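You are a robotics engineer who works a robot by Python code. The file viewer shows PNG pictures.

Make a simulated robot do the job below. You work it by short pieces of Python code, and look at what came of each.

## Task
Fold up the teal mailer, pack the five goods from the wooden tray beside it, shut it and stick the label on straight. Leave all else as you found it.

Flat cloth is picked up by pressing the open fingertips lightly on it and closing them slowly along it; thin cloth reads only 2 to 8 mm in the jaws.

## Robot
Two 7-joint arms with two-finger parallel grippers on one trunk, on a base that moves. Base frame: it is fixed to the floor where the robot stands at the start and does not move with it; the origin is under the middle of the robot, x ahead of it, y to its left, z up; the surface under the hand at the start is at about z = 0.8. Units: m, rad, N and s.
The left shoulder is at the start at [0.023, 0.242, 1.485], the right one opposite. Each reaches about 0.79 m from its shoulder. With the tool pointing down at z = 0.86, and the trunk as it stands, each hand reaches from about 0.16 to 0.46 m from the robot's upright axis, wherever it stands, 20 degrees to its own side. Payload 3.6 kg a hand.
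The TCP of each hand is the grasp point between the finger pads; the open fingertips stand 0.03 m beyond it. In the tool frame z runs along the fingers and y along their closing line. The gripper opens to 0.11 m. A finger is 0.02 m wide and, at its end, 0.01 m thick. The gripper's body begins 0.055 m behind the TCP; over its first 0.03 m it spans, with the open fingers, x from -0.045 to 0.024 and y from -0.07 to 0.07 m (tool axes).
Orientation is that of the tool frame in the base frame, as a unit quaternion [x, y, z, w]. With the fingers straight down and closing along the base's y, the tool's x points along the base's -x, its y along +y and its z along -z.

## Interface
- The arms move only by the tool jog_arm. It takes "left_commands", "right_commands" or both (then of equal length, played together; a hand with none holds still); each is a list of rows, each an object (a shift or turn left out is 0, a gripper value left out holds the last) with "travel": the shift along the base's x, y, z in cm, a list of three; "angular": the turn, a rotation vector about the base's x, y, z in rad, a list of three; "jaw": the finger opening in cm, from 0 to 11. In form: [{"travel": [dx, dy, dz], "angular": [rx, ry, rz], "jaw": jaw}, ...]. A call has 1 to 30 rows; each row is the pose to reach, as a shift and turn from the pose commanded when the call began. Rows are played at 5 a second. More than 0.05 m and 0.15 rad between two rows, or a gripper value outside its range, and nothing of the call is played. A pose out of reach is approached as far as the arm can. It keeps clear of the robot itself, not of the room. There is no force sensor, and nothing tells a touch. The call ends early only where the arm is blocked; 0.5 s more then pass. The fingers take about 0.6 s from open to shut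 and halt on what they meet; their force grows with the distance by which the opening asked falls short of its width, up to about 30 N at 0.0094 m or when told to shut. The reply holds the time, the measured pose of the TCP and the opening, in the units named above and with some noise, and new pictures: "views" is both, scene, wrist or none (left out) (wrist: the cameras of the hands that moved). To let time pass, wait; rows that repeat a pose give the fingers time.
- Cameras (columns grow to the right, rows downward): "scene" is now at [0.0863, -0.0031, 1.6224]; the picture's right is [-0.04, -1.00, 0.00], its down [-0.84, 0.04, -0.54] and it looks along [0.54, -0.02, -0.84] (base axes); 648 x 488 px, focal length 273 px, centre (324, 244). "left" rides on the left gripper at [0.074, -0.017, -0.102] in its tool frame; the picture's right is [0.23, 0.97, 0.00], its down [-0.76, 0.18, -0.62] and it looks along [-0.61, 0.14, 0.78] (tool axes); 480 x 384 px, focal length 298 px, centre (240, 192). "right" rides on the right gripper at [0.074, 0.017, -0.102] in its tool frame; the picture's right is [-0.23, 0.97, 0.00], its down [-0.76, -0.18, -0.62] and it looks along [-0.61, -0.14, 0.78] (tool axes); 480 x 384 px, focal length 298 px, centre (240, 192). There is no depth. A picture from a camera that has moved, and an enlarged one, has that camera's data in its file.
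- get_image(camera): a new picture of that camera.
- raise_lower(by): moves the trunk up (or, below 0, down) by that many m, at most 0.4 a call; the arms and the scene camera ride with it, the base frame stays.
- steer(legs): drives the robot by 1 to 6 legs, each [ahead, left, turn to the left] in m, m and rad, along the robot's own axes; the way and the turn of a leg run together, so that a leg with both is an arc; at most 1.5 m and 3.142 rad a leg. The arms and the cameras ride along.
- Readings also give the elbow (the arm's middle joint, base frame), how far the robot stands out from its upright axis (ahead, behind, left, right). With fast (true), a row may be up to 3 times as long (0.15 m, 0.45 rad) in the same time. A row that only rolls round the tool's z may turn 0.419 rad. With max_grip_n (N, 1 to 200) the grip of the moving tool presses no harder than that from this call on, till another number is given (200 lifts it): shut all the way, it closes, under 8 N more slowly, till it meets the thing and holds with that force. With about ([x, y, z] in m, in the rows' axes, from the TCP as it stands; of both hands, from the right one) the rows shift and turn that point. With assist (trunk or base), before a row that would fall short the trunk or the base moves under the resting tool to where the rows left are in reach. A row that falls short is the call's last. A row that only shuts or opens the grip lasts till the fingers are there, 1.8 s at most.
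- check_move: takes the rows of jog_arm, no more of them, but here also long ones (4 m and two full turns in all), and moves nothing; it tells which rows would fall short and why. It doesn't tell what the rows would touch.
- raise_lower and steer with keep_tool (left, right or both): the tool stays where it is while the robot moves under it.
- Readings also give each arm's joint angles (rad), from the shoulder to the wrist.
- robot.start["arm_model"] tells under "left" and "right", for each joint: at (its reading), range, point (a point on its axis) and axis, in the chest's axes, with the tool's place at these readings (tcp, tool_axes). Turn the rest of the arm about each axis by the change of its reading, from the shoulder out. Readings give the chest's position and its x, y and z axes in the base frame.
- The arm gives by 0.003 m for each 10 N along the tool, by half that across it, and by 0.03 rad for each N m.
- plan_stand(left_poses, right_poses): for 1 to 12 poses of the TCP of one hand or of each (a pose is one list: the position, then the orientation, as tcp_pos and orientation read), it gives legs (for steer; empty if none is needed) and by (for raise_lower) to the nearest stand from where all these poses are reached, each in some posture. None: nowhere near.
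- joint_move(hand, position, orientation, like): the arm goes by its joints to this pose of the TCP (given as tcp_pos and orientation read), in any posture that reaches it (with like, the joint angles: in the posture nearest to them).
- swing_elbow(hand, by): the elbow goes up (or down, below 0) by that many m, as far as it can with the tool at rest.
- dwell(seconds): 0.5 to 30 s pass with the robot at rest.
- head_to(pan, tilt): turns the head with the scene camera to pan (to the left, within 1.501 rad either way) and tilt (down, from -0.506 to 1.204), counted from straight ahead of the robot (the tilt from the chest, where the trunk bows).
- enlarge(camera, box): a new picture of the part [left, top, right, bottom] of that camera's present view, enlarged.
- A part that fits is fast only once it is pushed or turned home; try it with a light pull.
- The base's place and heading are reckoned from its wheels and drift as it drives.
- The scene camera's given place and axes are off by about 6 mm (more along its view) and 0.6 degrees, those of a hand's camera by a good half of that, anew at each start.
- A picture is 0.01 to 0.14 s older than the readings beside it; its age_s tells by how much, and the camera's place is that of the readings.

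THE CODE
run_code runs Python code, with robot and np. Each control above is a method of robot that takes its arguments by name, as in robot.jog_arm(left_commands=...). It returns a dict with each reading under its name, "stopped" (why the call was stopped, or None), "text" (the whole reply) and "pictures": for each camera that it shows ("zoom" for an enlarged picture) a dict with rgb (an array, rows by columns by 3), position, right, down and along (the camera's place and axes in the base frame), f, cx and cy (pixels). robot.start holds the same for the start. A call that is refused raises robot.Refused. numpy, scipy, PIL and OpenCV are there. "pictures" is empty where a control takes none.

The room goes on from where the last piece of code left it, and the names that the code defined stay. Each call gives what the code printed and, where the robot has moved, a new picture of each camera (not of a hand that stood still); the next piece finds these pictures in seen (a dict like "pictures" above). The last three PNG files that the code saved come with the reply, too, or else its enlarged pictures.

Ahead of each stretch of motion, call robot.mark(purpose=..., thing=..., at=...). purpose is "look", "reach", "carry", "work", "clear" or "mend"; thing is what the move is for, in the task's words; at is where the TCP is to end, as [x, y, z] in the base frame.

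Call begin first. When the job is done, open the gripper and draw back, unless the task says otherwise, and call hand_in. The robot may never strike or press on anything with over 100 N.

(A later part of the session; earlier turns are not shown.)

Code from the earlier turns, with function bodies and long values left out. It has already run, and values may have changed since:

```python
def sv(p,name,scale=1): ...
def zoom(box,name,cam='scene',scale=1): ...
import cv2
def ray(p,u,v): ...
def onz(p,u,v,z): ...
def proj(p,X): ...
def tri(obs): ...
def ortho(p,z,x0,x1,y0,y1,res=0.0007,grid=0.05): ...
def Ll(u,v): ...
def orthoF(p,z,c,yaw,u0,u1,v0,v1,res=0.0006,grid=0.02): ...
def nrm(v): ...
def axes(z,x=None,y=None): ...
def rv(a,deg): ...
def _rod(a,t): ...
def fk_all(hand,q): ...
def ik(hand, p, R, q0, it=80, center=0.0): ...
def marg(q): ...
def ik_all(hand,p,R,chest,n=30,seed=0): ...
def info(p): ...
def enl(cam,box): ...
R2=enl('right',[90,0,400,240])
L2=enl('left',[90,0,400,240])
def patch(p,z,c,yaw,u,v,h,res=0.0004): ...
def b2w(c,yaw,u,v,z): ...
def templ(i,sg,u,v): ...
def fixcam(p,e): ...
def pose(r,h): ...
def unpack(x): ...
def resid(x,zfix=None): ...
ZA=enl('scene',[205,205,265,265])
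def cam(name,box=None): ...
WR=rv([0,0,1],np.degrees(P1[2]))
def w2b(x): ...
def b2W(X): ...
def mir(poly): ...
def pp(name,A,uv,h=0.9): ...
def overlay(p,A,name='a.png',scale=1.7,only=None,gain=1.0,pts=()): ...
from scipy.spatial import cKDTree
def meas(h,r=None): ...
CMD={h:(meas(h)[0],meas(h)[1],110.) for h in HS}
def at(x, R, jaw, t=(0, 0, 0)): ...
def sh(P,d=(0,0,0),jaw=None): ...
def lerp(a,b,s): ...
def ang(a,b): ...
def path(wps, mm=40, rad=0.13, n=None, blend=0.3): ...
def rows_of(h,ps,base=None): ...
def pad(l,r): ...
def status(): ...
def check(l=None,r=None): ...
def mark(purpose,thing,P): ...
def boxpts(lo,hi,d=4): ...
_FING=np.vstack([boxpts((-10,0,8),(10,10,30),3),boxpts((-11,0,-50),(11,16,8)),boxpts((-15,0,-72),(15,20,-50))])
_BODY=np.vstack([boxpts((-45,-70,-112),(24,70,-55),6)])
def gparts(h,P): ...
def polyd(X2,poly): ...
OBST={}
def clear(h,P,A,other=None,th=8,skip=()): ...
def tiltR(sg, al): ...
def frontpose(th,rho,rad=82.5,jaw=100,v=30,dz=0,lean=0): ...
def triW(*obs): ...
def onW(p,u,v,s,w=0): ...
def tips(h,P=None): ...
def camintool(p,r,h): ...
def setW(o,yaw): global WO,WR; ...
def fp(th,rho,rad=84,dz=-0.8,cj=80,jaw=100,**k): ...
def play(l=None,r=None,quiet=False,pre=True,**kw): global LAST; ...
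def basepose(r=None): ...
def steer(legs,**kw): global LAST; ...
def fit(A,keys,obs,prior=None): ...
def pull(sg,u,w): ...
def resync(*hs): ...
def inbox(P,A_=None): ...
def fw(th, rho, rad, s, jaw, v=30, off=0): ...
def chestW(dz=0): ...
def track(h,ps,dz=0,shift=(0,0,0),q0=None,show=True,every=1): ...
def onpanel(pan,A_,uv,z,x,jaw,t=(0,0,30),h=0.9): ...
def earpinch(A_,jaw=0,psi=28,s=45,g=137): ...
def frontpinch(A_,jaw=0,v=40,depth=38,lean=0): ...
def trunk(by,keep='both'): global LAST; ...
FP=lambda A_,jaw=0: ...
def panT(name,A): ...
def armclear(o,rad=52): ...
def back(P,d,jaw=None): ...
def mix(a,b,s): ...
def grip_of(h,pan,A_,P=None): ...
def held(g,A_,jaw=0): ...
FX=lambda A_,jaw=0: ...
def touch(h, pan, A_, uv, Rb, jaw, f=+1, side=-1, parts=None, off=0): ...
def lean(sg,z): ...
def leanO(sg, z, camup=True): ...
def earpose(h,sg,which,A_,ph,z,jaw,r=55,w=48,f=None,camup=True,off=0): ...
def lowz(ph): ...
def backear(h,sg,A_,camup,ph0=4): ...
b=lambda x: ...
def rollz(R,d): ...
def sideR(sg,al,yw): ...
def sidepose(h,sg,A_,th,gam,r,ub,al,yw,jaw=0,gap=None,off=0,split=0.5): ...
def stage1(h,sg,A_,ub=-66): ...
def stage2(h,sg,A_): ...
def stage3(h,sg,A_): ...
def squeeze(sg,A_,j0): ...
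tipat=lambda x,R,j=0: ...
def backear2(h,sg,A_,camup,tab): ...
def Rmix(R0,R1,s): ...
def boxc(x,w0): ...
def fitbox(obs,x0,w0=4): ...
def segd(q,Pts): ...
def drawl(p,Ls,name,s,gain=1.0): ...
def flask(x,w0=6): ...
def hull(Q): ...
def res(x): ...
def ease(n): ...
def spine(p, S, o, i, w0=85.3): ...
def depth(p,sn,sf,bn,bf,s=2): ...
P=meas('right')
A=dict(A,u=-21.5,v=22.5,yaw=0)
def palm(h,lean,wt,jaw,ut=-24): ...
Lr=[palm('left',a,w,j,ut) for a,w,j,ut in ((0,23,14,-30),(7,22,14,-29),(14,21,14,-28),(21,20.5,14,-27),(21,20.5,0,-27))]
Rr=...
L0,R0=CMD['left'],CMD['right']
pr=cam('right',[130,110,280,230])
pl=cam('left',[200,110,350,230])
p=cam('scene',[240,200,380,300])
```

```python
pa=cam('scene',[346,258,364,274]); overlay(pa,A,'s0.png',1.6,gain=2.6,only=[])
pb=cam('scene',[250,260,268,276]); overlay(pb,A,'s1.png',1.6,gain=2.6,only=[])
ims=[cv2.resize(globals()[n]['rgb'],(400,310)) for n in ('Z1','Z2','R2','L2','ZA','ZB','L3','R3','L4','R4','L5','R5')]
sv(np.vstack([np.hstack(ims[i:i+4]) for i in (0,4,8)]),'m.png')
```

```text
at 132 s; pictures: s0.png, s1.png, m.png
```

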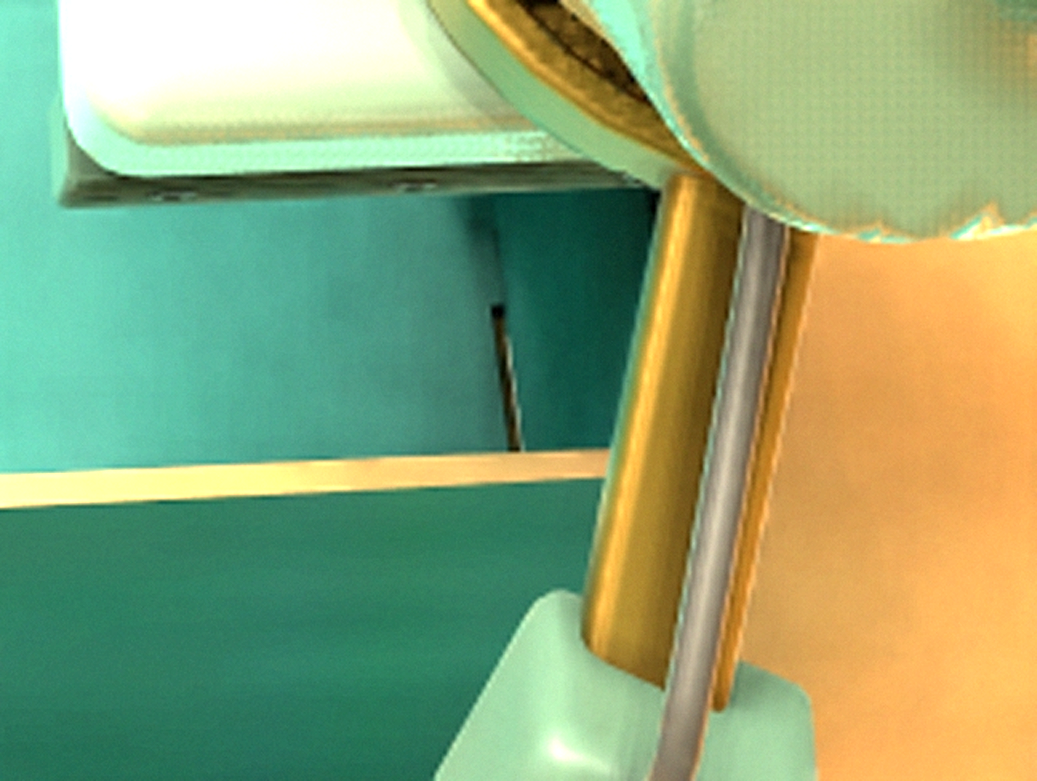

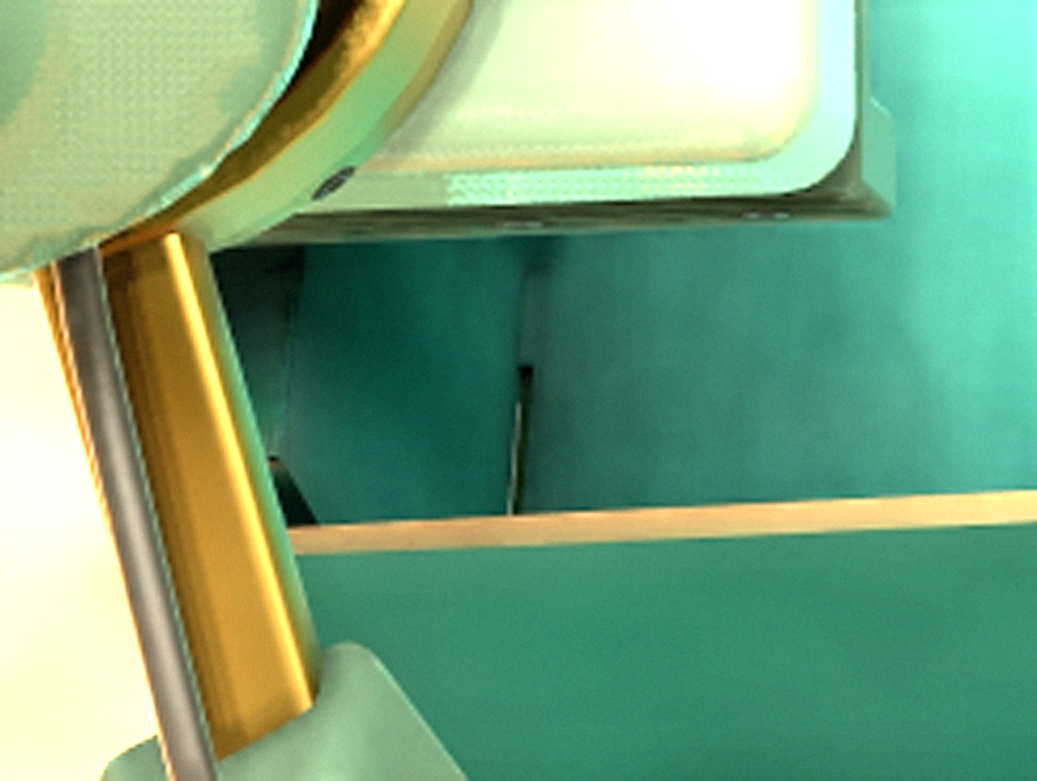

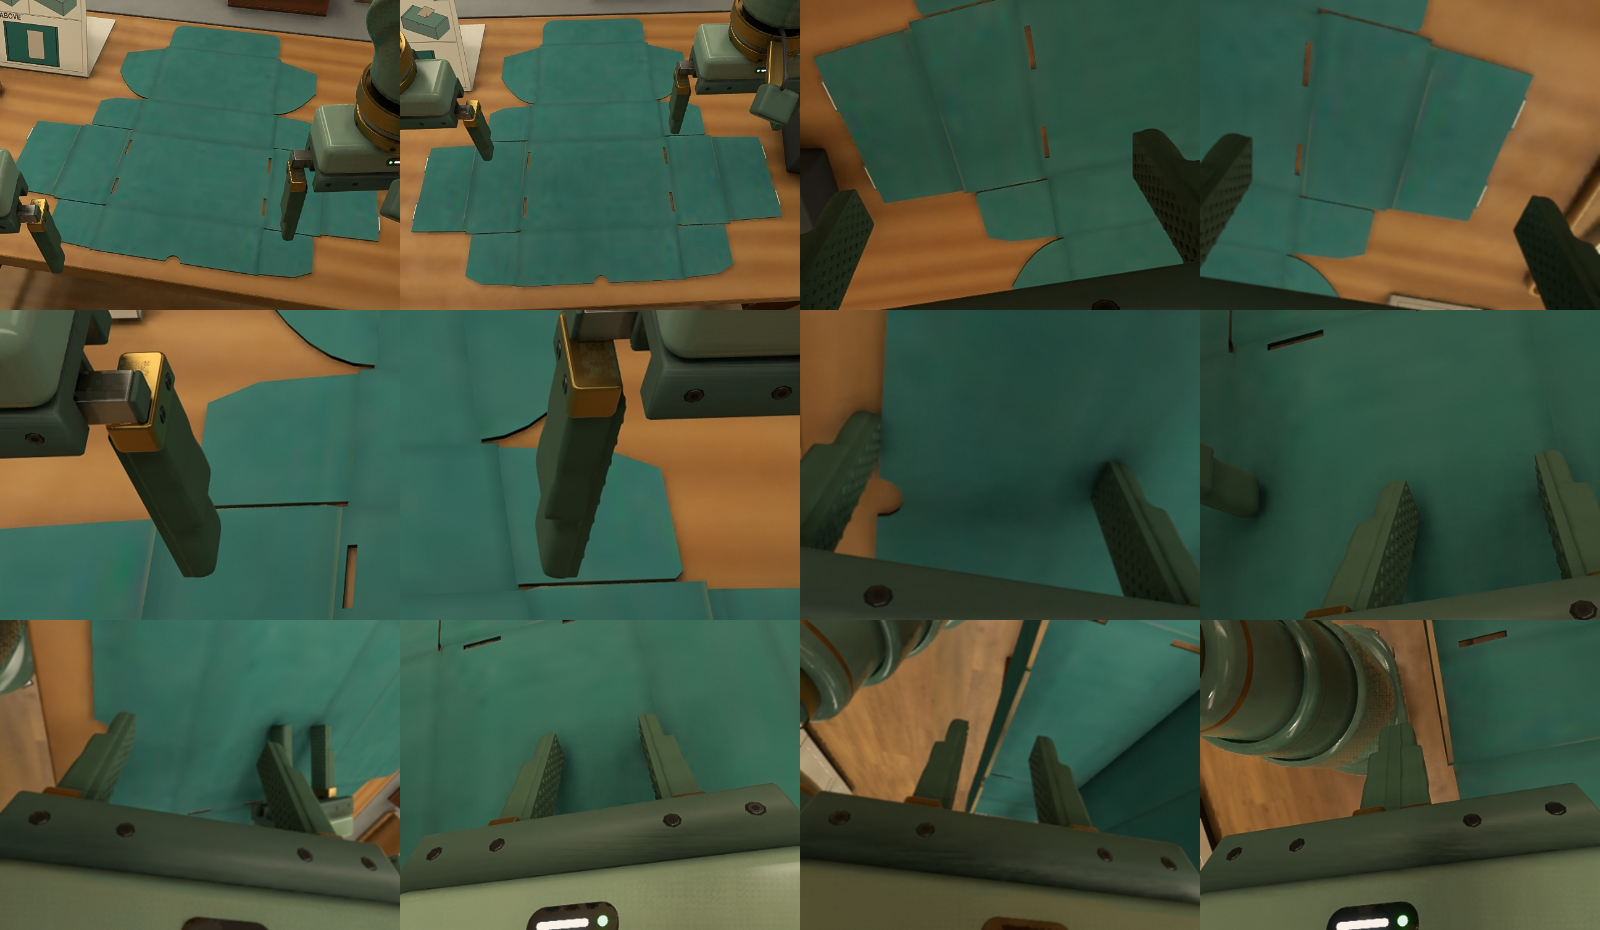

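```python
def crop(p,box,s,g=1.5): 
    return np.clip(cv2.resize(p['rgb'][box[1]:box[3],box[0]:box[2]],None,fx=s,fy=s,interpolation=cv2.INTER_CUBIC)*float(g),0,255).astype(np.uint8)
print(ZA['rgb'].shape,R2['rgb'].shape)
sv(crop(ZA,(500,300,648,488),5),'a.png')
sv(crop(R2,(0,20,120,270),4),'b.png')
sv(crop(L2,(300,80,420,290),4),'c.png')
```

```text
(488, 648, 3) (384, 480, 3)
at 132 s; pictures: a.png, b.png, c.png
```

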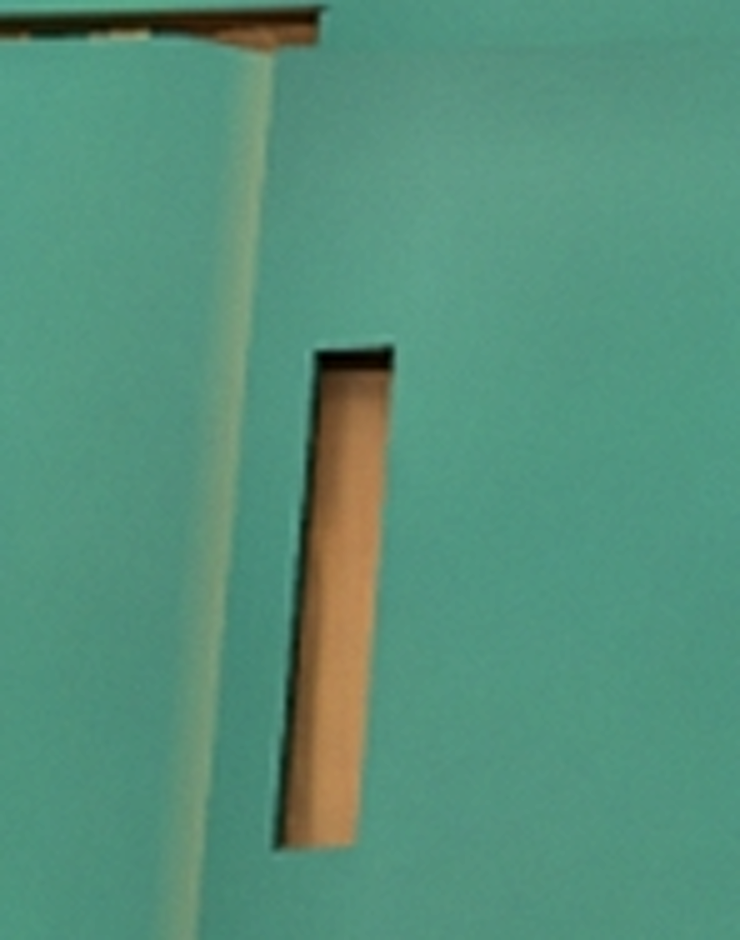

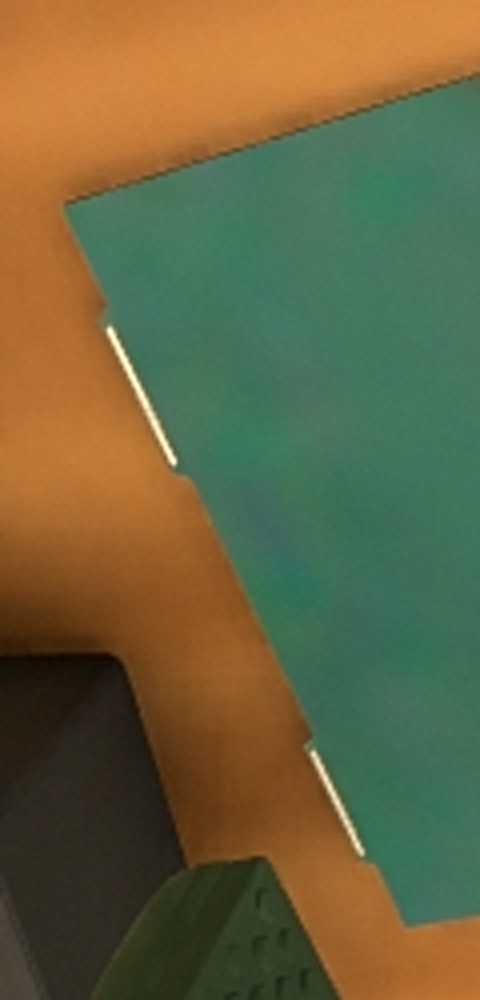

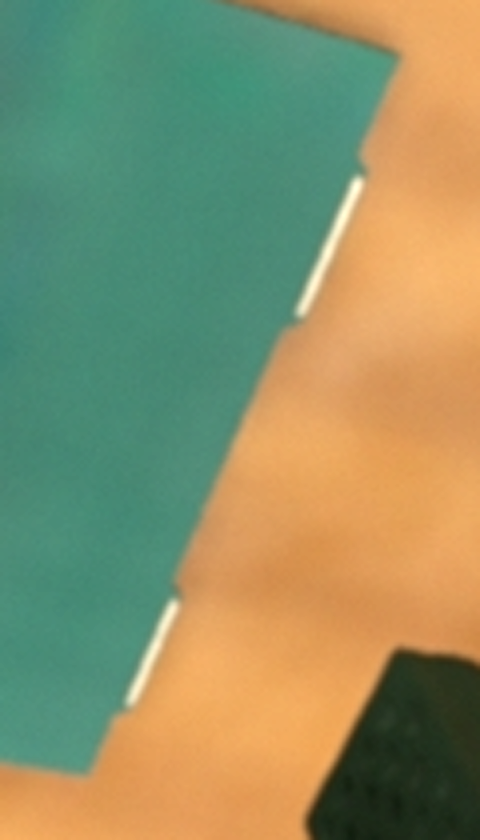

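```python
print(onW(ZA,500+315/5,300+351/5,1,2.6),onW(ZA,500+394/5,300+346/5,1,2.6),onW(ZA,500+274/5,300+850/5,1,2.6),onW(ZA,500+358/5,300+847/5,1,2.6))
def onU(p,x,y,s,u):
    o=b2W(p['position']);d=WR.T@(p['right']*(x/s-p['cx'])/p['f']+p['down']*(y/s-p['cy'])/p['f']+p['along']);return (o+d*(u-o[0])/d[0]).round(1)
for u0 in (-101,-99.5):
  print('R',b2W(pr['position']).round(1),[onU(pr,*q,1.6,u0)[1:] for q in ((270,442),(396,470),(292,404),(414,426),(428,444),(428,310))],'outer',[onU(pr,*q,1.6,u0-3.5)[1:] for q in ((191,370),(250,358),(203,10))],'front',[onU(pr,*q,1.6,u0-4.5)[1:] for q in ((256,293),(768,190))])
  print('L',b2W(pl['position']).round(1),[onU(pl,*q,1.6,u0)[1:] for q in ((522,489),(372,491),(497,446),(364,443),(344,464),(344,350))],'outer',[onU(pl,*q,1.6,u0-3.5)[1:] for q in ((608,418),(543,406),(584,10))],'front',[onU(pl,*q,1.6,u0-4.5)[1:] for q in ((525,337),(0,233))])
```

```text
[ 61.4 130.2   2.6] [ 61.6 125.4   2.6] [ 27.  130.    2.6] [ 27.  125.1   2.6]
R [-148.6  -84.4  115.4] [array([-103.1,   86. ]), array([-98.2,  88.1]), array([-102.3,   84.4]), array([-97.5,  86.4]), array([-97. ,  87.2]), array([-96.7,  81.3])] outer [array([-104.9,   84.5]), array([-102.6,   84.4]), array([-105.1,   66.1])] front [array([-102. ,   82.3]), array([-83.1,  82.1])]
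L [-148.9  129.   111.6] [array([149.5,  83.2]), array([143.5,  84.4]), array([148.5,  81.5]), array([143.2,  82.4]), array([142.4,  83.5]), array([142.2,  78.4])] outer [array([151.4,  81.6]), array([148.9,  81.6]), array([151.5,  60.7])] front [array([147.8,  79.4]), array([128.4,  79.4])]
R [-148.6  -84.4  115.4] [array([-103.7,   85. ]), array([-98.6,  87.2]), array([-102.8,   83.5]), array([-97.9,  85.4]), array([-97.4,  86.4]), array([-97.1,  80.2])] outer [array([-105.6,   83.4]), array([-103.2,   83.4]), array([-105.8,   64.5])] front [array([-102.6,   81.2]), array([-83.1,  80.9])]
L [-148.9  129.   111.6] [array([150.1,  82.3]), array([144. ,  83.6]), array([149.1,  80.5]), array([143.6,  81.5]), array([142.8,  82.6]), array([142.6,  77.4])] outer [array([152.2,  80.6]), array([149.5,  80.6]), array([152.2,  58.9])] front [array([148.5,  78.3]), array([128.4,  78.3])]
at 132 s; pictures: none, as the robot has not moved
```

```python
R0=CMD['right'];PRa=pr;PLa=pl
ok=play(None,[sh(R0,(0,0,-2.5)),sh(R0,(0,0,-5))])
pr=cam('right',[130,110,280,230]); overlay(pr,A,'r0.png',1.6,gain=2.2,only=[])
pa=cam('scene',[346,258,364,274]); overlay(pa,A,'s0.png',1.6,gain=2.6,only=[])
pa=cam('scene',[340,200,368,240]); overlay(pa,A,'s1.png',1.6,gain=2.6,only=[])
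```

```text
left tcp [-38.5 148.4  43.4] err [-0.76  0.2   6.89] rot [0.07 0.04 0.32] jaw 9.0/0.0 q [ 0.65  0.52 -1.11  1.7   0.91 -1.6   1.51] elb [-280.  376.  252.]
right tcp [ -38.1 -101.8   43.1] err [-0.33 -0.51 11.59] rot [-0.06  0.01 -0.02] jaw 9.6/0.0 q [ 1.34  0.39 -2.06  1.64  1.09 -1.18  1.98] elb [-167. -336.  382.]
at 133 s; pictures: scene, r0.png, s0.png, s1.png
```

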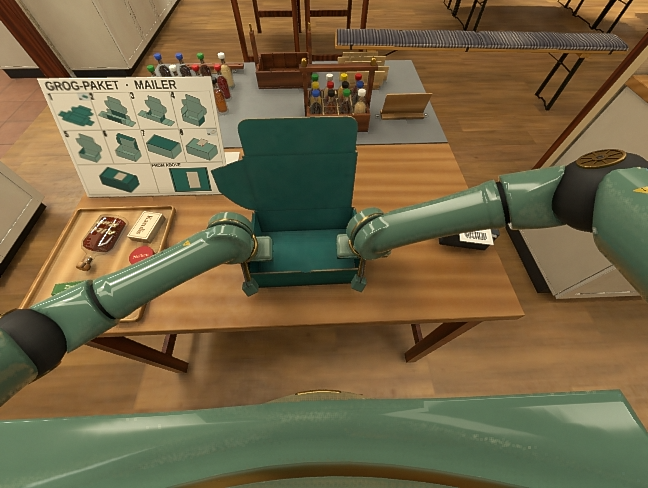

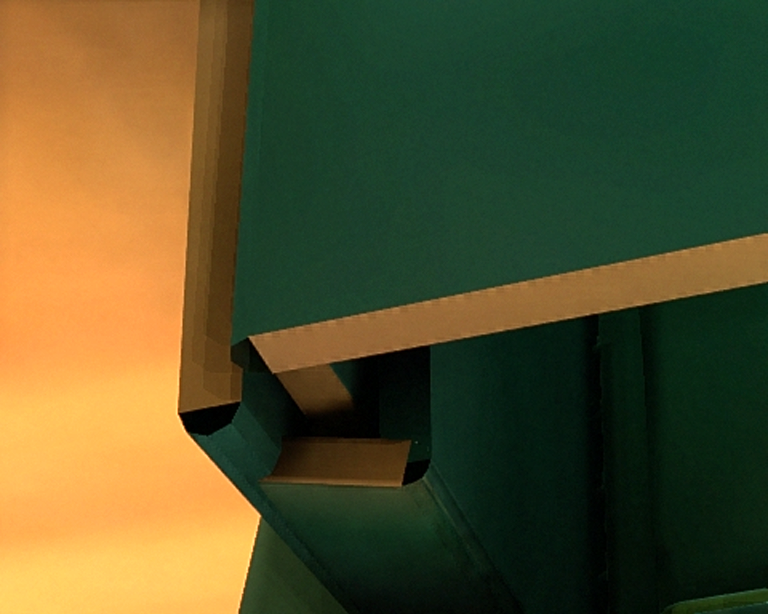

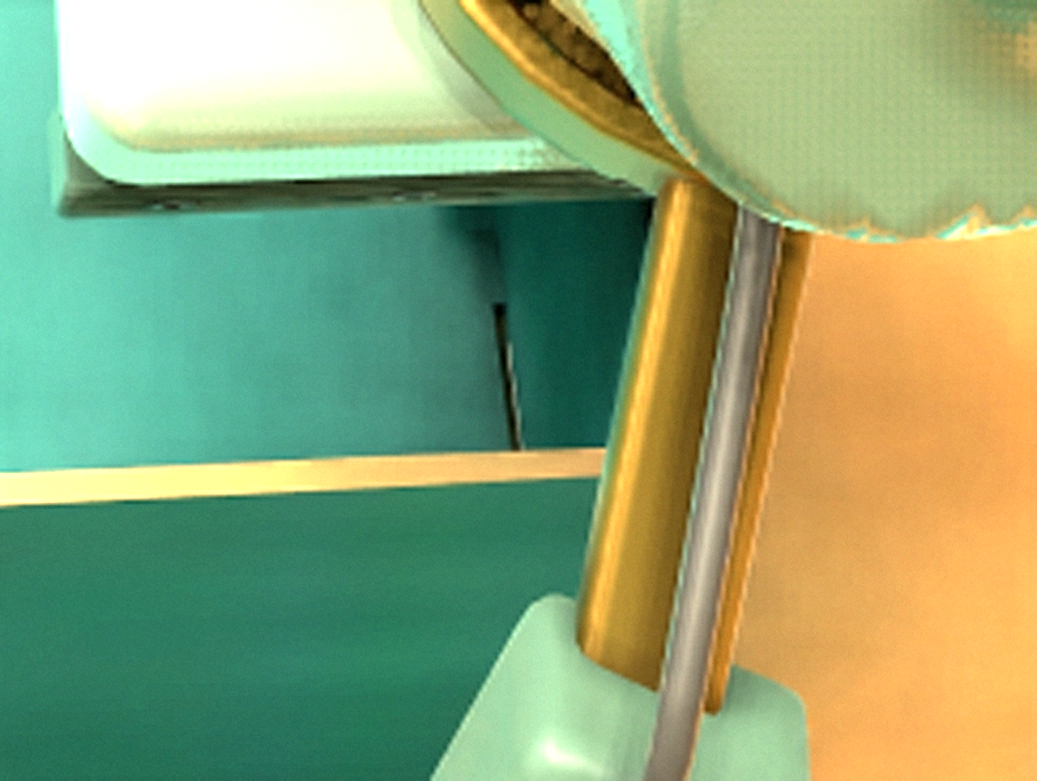

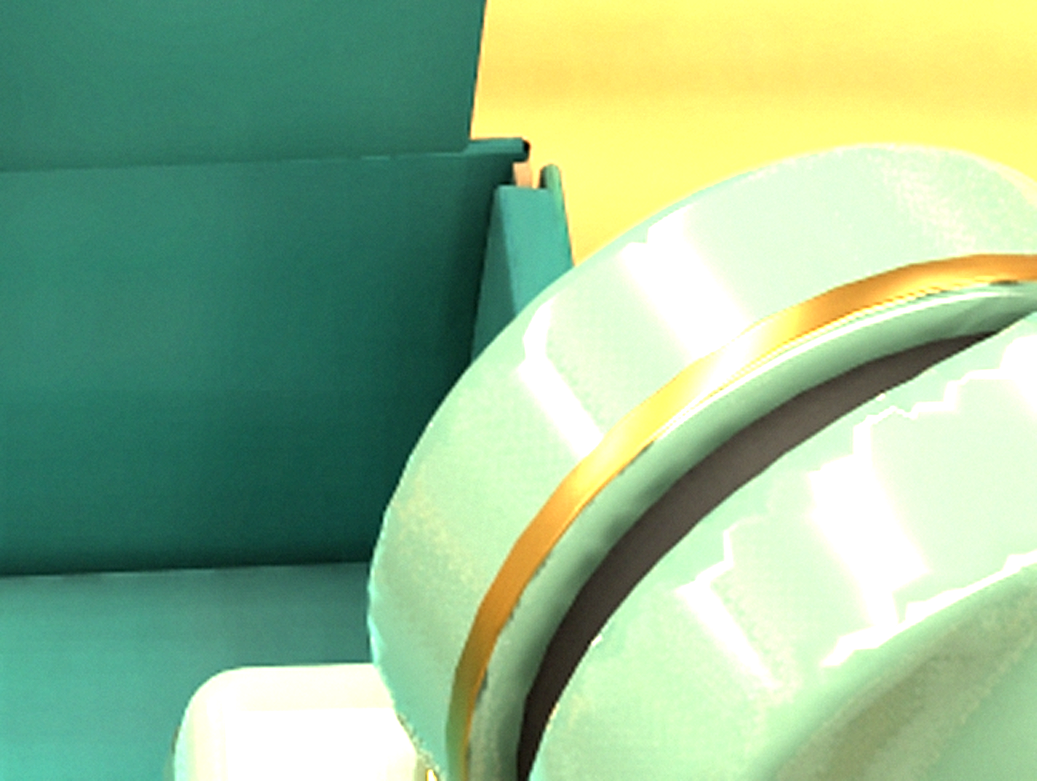

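```python
L0=CMD['left']
ok=play([sh(L0,(0,0,-2.5)),sh(L0,(0,0,-5))],None)
pl=cam('left',[200,110,350,230]); overlay(pl,A,'l0.png',1.6,gain=2.5,only=[])
pr=cam('right',[130,110,280,230]); overlay(pr,A,'r0.png',1.6,gain=2.2,only=[])
```

```text
left tcp [-38.2 148.3  43.1] err [-0.42  0.07 11.59] rot [-0.17  0.12  0.28] jaw 9.7/0.0 q [ 0.65  0.52 -1.11  1.69  0.91 -1.59  1.5 ] elb [-277.  376.  252.]
right tcp [ -38.1 -101.    41.9] err [-0.31  0.32 10.39] rot [-0.04 -0.   -0.14] jaw 9.0/0.0 q [ 1.34  0.39 -2.06  1.63  1.09 -1.18  1.98] elb [-165. -336.  375.]
at 134 s; pictures: scene, l0.png, r0.png
```

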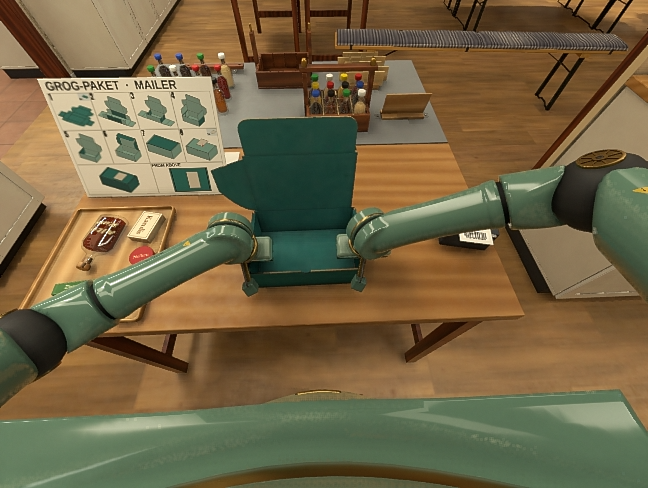

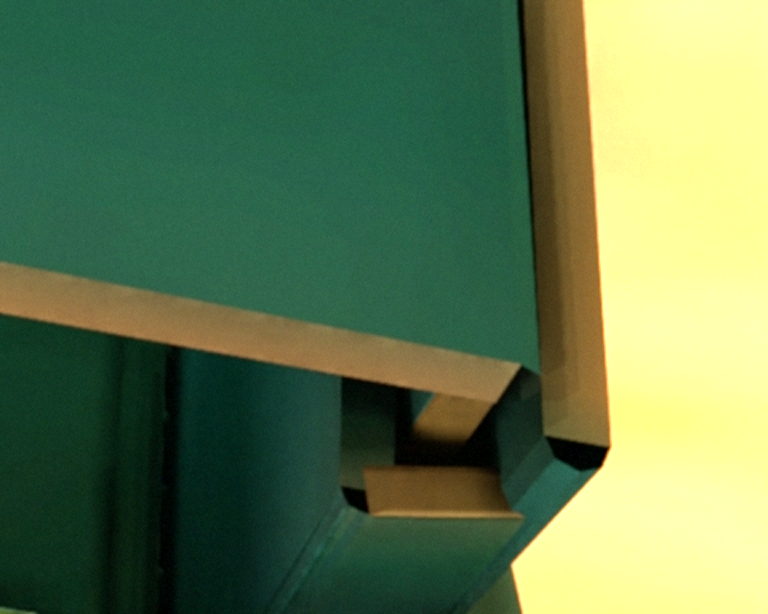

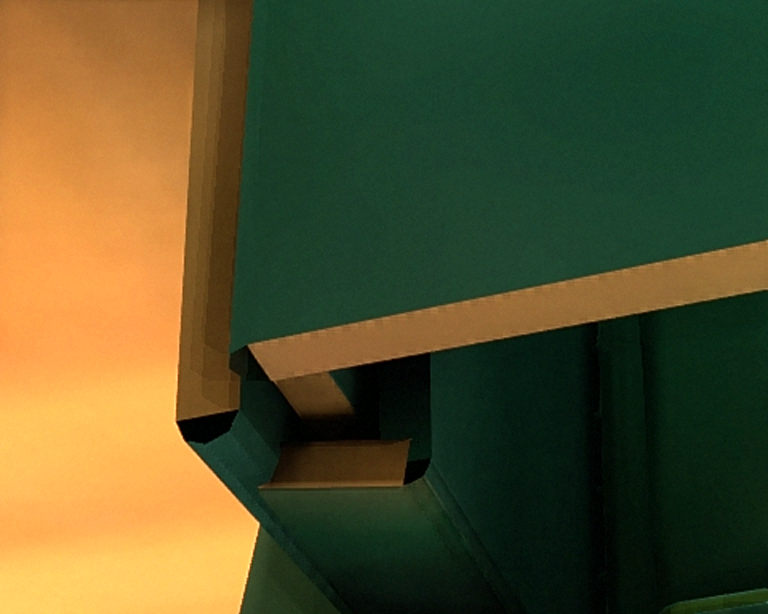

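```python
L0,R0=CMD['left'],CMD['right']
mark('clear','mailer side walls',sh(L0,(0,0,22)))
ok=play([sh(L0,(0,0,d),j) for d,j in ((3,18),(8,24),(13,26),(22,28))],[sh(R0,(0,0,d),j) for d,j in ((2,18),(7,24),(12,26),(22,28))],max_grip_n=200)
pl=cam('left',[170,80,380,248]); overlay(pl,A,'l0.png',1.6,gain=2.5,only=[])
pr=cam('right',[110,80,320,248]); overlay(pr,A,'r0.png',1.6,gain=2.2,only=[])
p=cam('scene',[240,200,380,300]); overlay(p,A,'s0.png',1.6,gain=1.8,only=[])
```

```text
left tcp [-39.  149.   53.7] err [-1.2   0.82  0.19] rot [-0.21  0.1  -0.09] jaw 28.5/28.0 q [ 0.65  0.54 -1.1   1.74  0.93 -1.63  1.52] elb [-280.  381.  257.]
right tcp [ -36.7 -102.5   54.5] err [ 1.06 -1.22  0.99] rot [-0.35 -0.04 -0.32] jaw 28.2/28.0 q [ 1.36  0.4  -2.05  1.68  1.11 -1.22  2.  ] elb [-164. -342.  387.]
at 135 s; pictures: scene, right, left, l0.png, r0.png, s0.png
```

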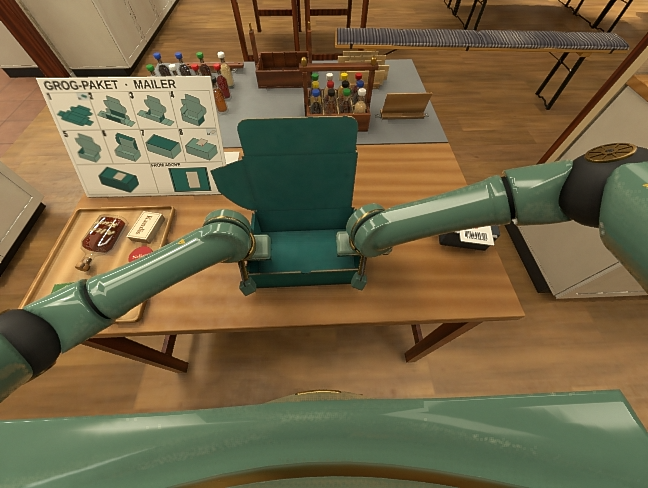

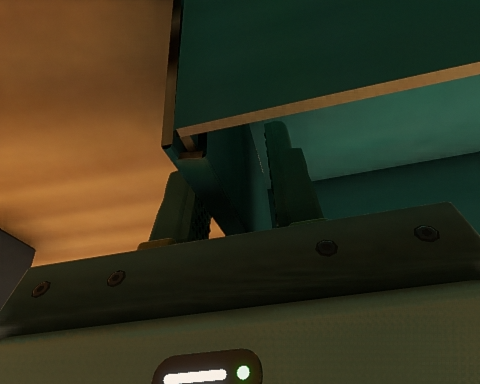

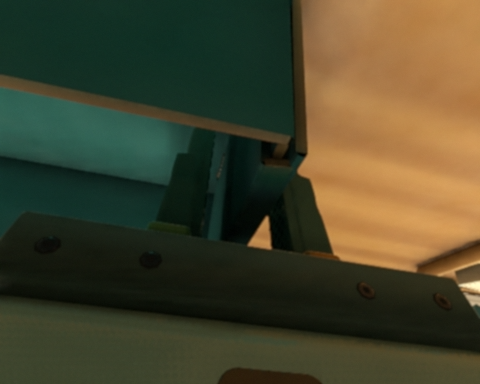

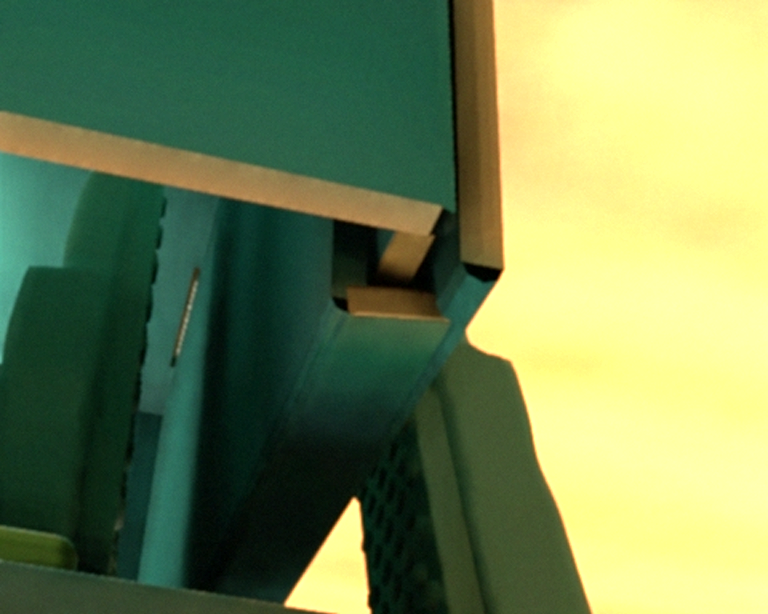

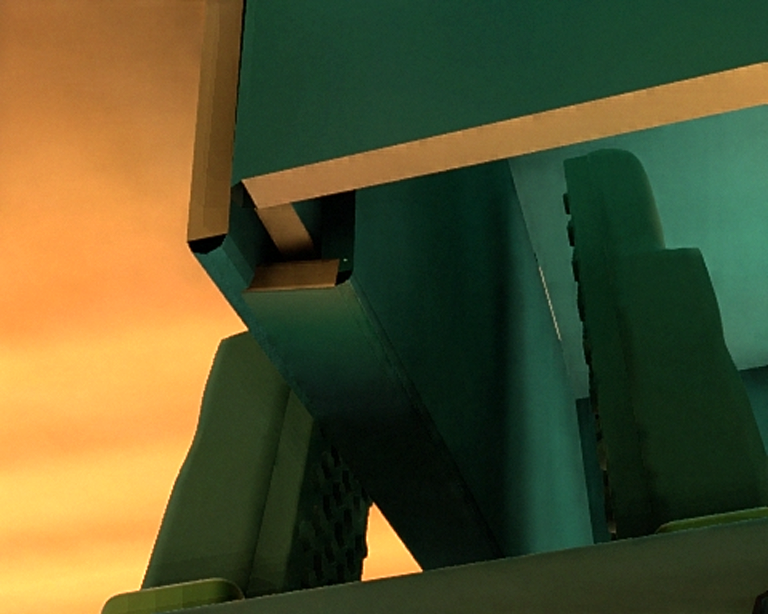

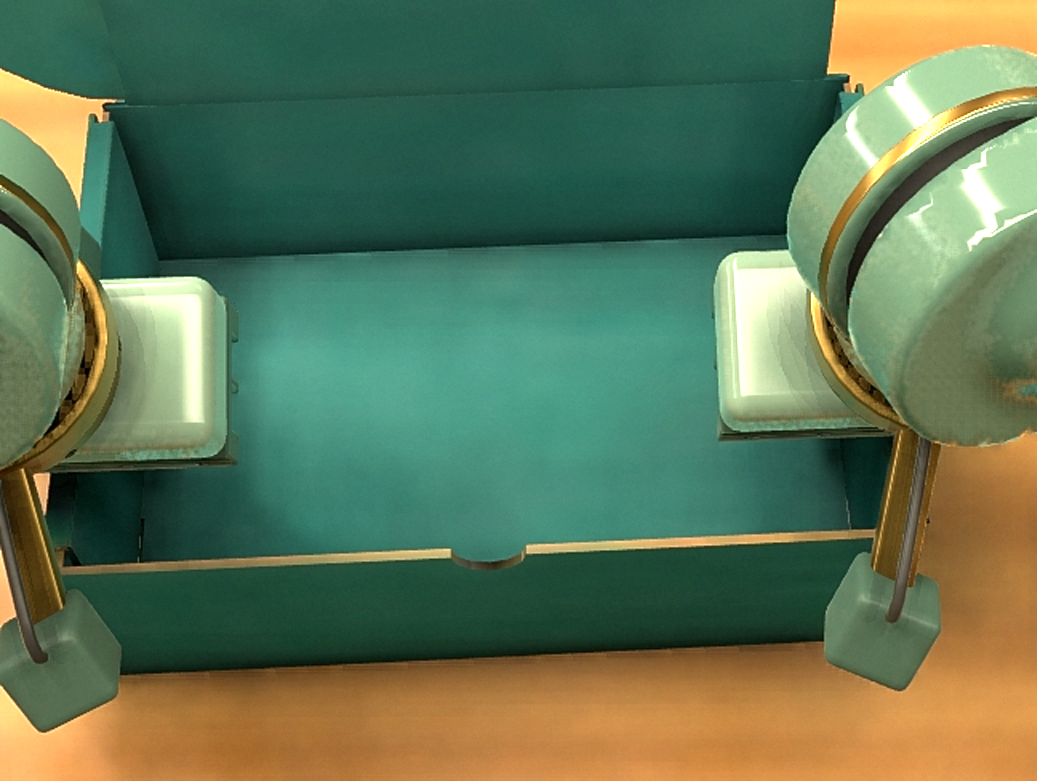

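```python
for z in (29,20,10,0,-20,-40,-48,-54):
    m=np.abs(_FING[:,2]-z)<2.6
    if m.any(): print(z,_FING[m,1].max().round(1),np.abs(_FING[m,0]).max().round(1))
def Rd(a,lean=0,tilt=0):
    a=np.radians(a);R=axes([0,0,-1],x=[np.cos(a),np.sin(a),0]);return R@rv([0,1,0],lean)@rv([1,0,0],tilt)
GD={'kandis':dict(c=[80.1,450,6],yaw=-11.6,s=[84.1,53.8,20.3]),'zimt':dict(c=[-90.6,546.4,6],yaw=95.6,s=[118.7,26.7,18.5]),'nougat':dict(c=[-146.3,514.4,6],yaw=90.8,s=[108.4,45.4,11.9]),
    'tin':dict(c=[-15.5,431.5,6],yaw=0,s=[56,56,21]),'rum':dict(c=[103,537.3,6],yaw=-8.9,s=[151.5,71.7,39])}
def glines(k,g=None):
    g=g or GD[k];c=np.array(g['c'],float);L,Wd,H=g['s'];R=rv([0,0,1],g['yaw'])
    if k=='rum': return flask([c[0],c[1],g['yaw'],90,110,L,Wd,H,12.9,3],c[2])
    if k=='tin':
        t=np.linspace(0,2*np.pi,49);return [np.c_[L/2*np.cos(t),L/2*np.sin(t),np.full(49,h)]+c for h in (0,H)]
    return [np.array([[i*L/2,j*Wd/2,h] for i,j in ((1,1),(1,-1),(-1,-1),(-1,1))])@R.T+c for h in (0,H)]
def gpts(k,g=None):
    Ls=glines(k,g);out=[]
    def dens(X):
        X=np.vstack([X,X[:1]]);return np.vstack([np.linspace(a,b_,max(2,int(np.linalg.norm(b_-a)/2.5)+1)) for a,b_ in zip(X,X[1:])]) if len(X)<10 else X
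    Ls=[dens(X) for X in Ls]
    for a,b_ in zip(Ls,Ls[1:]):
        n=max(2,int(np.linalg.norm(b_-a,axis=1).max()/2.5)+1);out+=[a+(b_-a)*s for s in np.linspace(0,1,n)]
    for X in (Ls[0],Ls[-1]): out+=[X.mean(0)+(X-X.mean(0))*s for s in np.linspace(0,1,10)]
    return np.vstack(out)
OBST.pop('goods',None);OBST.pop('tray',None)
for k,(c,hs) in {'rimN':((-173,529,9),(3,136,9)),'rimF':((157,529,9),(3,136,9)),'rimR':((-8,396,9),(168,3,9)),'rimL':((-8,662,9),(168,3,9)),'trayfloor':((-8,529,3),(168,136,3))}.items(): OBST[k]=(np.array(c,float),np.eye(3),np.array(hs,float))
def gclear(h,P,th=8,skip=()):
    out={};G=gparts(h,P)
    for k in GD:
        if k in skip: continue
        T=cKDTree(gpts(k))
        for g,X in G.items():
            d=T.query(X,distance_upper_bound=th)[0].min()
            if d<th: out[g+'|'+k]=round(float(d),1)
    return out
def showg(p,name,s,gain=1.0,ks=None): drawl(p,[X for k in (ks or GD) for X in glines(k)],name,s,gain)
def gpose(k,a,off,tip,jaw,lean=0):
    # hand over good k, camera direction a (deg), TCP shifted by off along the tool's x
    g=GD[k];R=Rd(a,lean);c=np.array(g['c'],float);return at((c[0]+off*np.cos(np.radians(a)),c[1]+off*np.sin(np.radians(a)),tip),R,jaw,(0,0,30))
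A=dict(A,u=-20,v=22.5,yaw=0,sL=80,iL=100,sR=80,iR=100,B=87)
PK=gpose('kandis',78.4,14,11,102)
print(PK[0],clear('left',PK,A),gclear('left',PK))
L0,R0=CMD['left'],CMD['right']
pre=sh(PK,(0,0,175))
Lr=path([L0,(L0[0]+[-8,0,85],L0[1],40),(np.array([-25,270,185.]),Rd(140,-0),70),pre],mm=45,rad=0.14,blend=0.45)
RP=(np.array([-70,-250,215.]),Rd(-150,0),30.)
Rr=path([R0,(R0[0]+[-8,0,85],R0[1],30),RP],mm=30,blend=0.45)
for P in Lr: print(P[0].round(),clear('left',P,A))
for P in Rr: print(P[0].round(),clear('right',P,A))
o=track('left',Lr,every=4);o=track('left',[sh(PK,(0,0,60)),PK],dz=-110,q0=o[-1][0]);print(armclear(o));o=track('right',Rr,every=4)
p=cam('scene',[40,190,200,330]);showg(p,'a.png',1.7)
```

```text
29 10.0 10.0
20 10.0 10.0
10 16.0 11.0
0 16.0 11.0
-20 16.0 11.0
-40 16.0 11.0
-48 20.0 15.0
-54 20.0 15.0
[ 82.9151 463.7141  41.    ] {'f+|trayfloor': 5.0, 'f-|trayfloor': 5.0} {}
[-42. 148.  96.] {}
[-44. 153. 131.] {}
[-42. 169. 146.] {}
[-39. 189. 154.] {}
[-35. 210. 162.] {}
[-32. 231. 170.] {}
[-27. 252. 178.] {}
[-20. 273. 184.] {}
[-10. 296. 189.] {}
[  3. 320. 193.] {}
[ 16. 344. 197.] {}
[ 30. 368. 201.] {}
[ 43. 392. 205.] {}
[ 56. 416. 208.] {}
[ 70. 440. 212.] {}
[ 83. 464. 216.] {}
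[ -40. -101.   82.] {}
[ -43. -102.  109.] {}
[ -46. -109.  133.] {}
[ -50. -126.  151.] {}
[ -54. -151.  164.] {}
[ -58. -175.  177.] {}
[ -62. -200.  189.] {}
[ -66. -225.  202.] {}
[ -70. -250.  215.] {}
0 e0.0 [ 0.72  0.57 -1.1   1.85  1.05 -1.77  1.61] elb [-270.  390.  270.] wr [-110.  148.  273.] d 407
4 e0.0 [ 1.08  0.81 -1.28  1.88  1.56 -1.73  1.21] elb [-242.  448.  363.] wr [-69. 216. 349.] d 400
8 e0.0 [ 1.27  0.9  -1.38  1.65  1.89 -1.79  0.45] elb [-241.  468.  410.] wr [-11. 297. 379.] d 451
12 e0.0 [ 1.3   0.88 -1.28  1.27  1.94 -1.84 -0.44] elb [-236.  466.  416.] wr [ 43. 392. 395.] d 519
15 e0.0 [ 1.33  0.73 -1.13  0.77  1.86 -1.89 -1.18] elb [-205.  432.  419.] wr [ 83. 464. 406.] d 578
0 e0.0 [ 1.33  0.81 -1.12  0.91  1.88 -1.9  -1.11] elb [-206.  450.  302.] wr [ 83. 464. 291.] d 564
1 e0.0 [ 1.23  0.74 -1.08  0.79  1.76 -1.75 -1.24] elb [-202.  434.  275.] wr [ 83. 464. 231.] d 576
['card 58', 'card 58']
0 e0.0 [ 1.13  0.5  -1.66  1.76  1.12 -1.51  1.88] elb [-197. -365.  340.] wr [-108. -101.  259.] d 429
4 e0.0 [ 1.17  0.7  -1.44  1.97  1.47 -1.74  1.63] elb [-215. -419.  368.] wr [-100. -155.  348.] d 381
8 e0.0 [ 1.38  0.95 -1.49  1.96  1.94 -1.81  1.05] elb [-247. -477.  431.] wr [ -70. -250.  405.] d 384
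at 135 s; pictures: a.png
```

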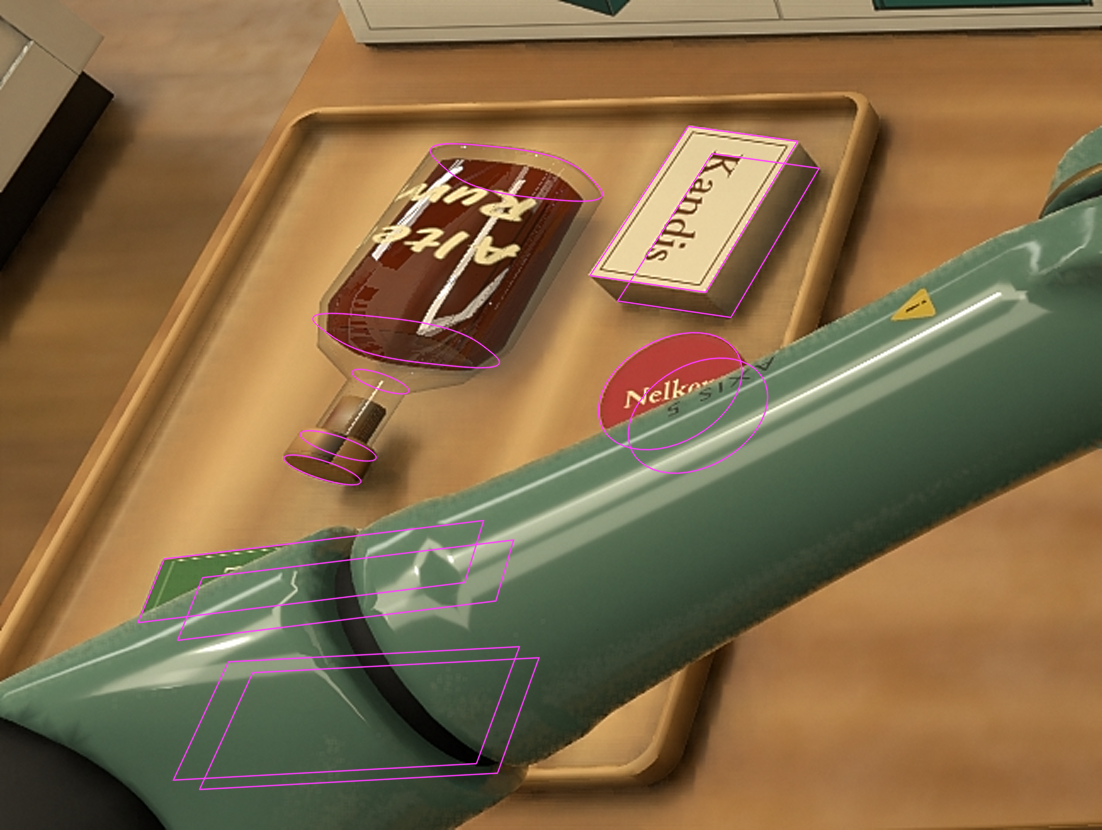

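```python
a35=np.radians(35);RR=leanO(-1,(0.2,np.sin(a35),-np.cos(a35)),False)
RP=(np.array([-10,-205,215.]),RR,0.)
Rr=path([R0,(R0[0]+[-8,0,85],R0[1],30),RP],mm=35,rad=0.14,blend=0.45)
print(len(Lr),len(Rr),[clear('right',P,A) for P in Rr])
o=track('right',Rr,every=5)
mark('reach','Kandis box',sh(PK,(0,0,65)))
ok=play(Lr,Rr)
if ok:
    trunk(-0.11,keep='right');print(meas('left')[0],CMD['left'][0])
    resync('left');CMD['left']=CMD['left'][:2]+(102.,)
pl=cam('left');showg(pl,'l0.png',2,1.2)
p=cam('scene');overlay(p,A,'s0.png',1.8,gain=1.3)
```

```text
16 14 [{}, {}, {}, {}, {}, {}, {}, {}, {}, {}, {}, {}, {}, {}]
0 e0.0 [ 1.14  0.5  -1.67  1.77  1.13 -1.52  1.88] elb [-196. -366.  342.] wr [-109. -101.  264.] d 426
5 e0.0 [ 1.03  0.73 -1.35  2.    1.17 -1.49  1.26] elb [-237. -428.  345.] wr [-112. -167.  331.] d 374
10 e0.0 [ 1.01  0.94 -1.2   1.94  1.5  -1.13  0.13] elb [-275. -477.  370.] wr [ -81. -263.  353.] d 388
13 e0.0 [ 0.99  0.97 -1.07  1.79  1.89 -1.22 -0.54] elb [-280. -483.  374.] wr [ -47. -312.  368.] d 421
left tcp [ 82.7 464.  215.4] err [-0.24  0.28 -0.6 ] rot [-0.33  0.16 -0.22] jaw 102.5/102.0 q [ 1.18  0.66 -0.68  0.8   1.62 -2.1  -1.13] elb [-204.  415.  387.]
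right tcp [  -8.2 -206.6  214.7] err [ 1.75 -1.62 -0.3 ] rot [ 0.4   0.05 -0.4 ] jaw 0.1/0.0 q [ 1.68  0.99 -1.98  1.79  2.12 -0.74 -0.77] elb [-252. -486.  475.]
None ['stands out: [0.641, 0.321, 0.564, 0.582]', 'chest position: [0.2181, 0.0883, 1.1737]']
left tcp [ 82.4 463.1 105.3] err [  -0.55   -0.61 -110.7 ] rot [ 0.08 -0.24  0.2 ] jaw 102.5/102.0 q [ 1.12  0.75 -0.58  1.05  1.7  -2.22 -0.97] elb [-205.  444.  255.]
right tcp [  -8.2 -206.6  215.2] err [ 1.75 -1.62  0.2 ] rot [ 0.4   0.05 -0.4 ] jaw 0.1/0.0 q [ 2.02  1.12 -1.94  2.    2.21 -0.98 -0.52] elb [-260. -510.  406.]
[ 82.3605 463.105  105.3   ] [ 82.9151 463.7141 216.    ]
at 141 s; pictures: scene, right, left, l0.png, s0.png
```

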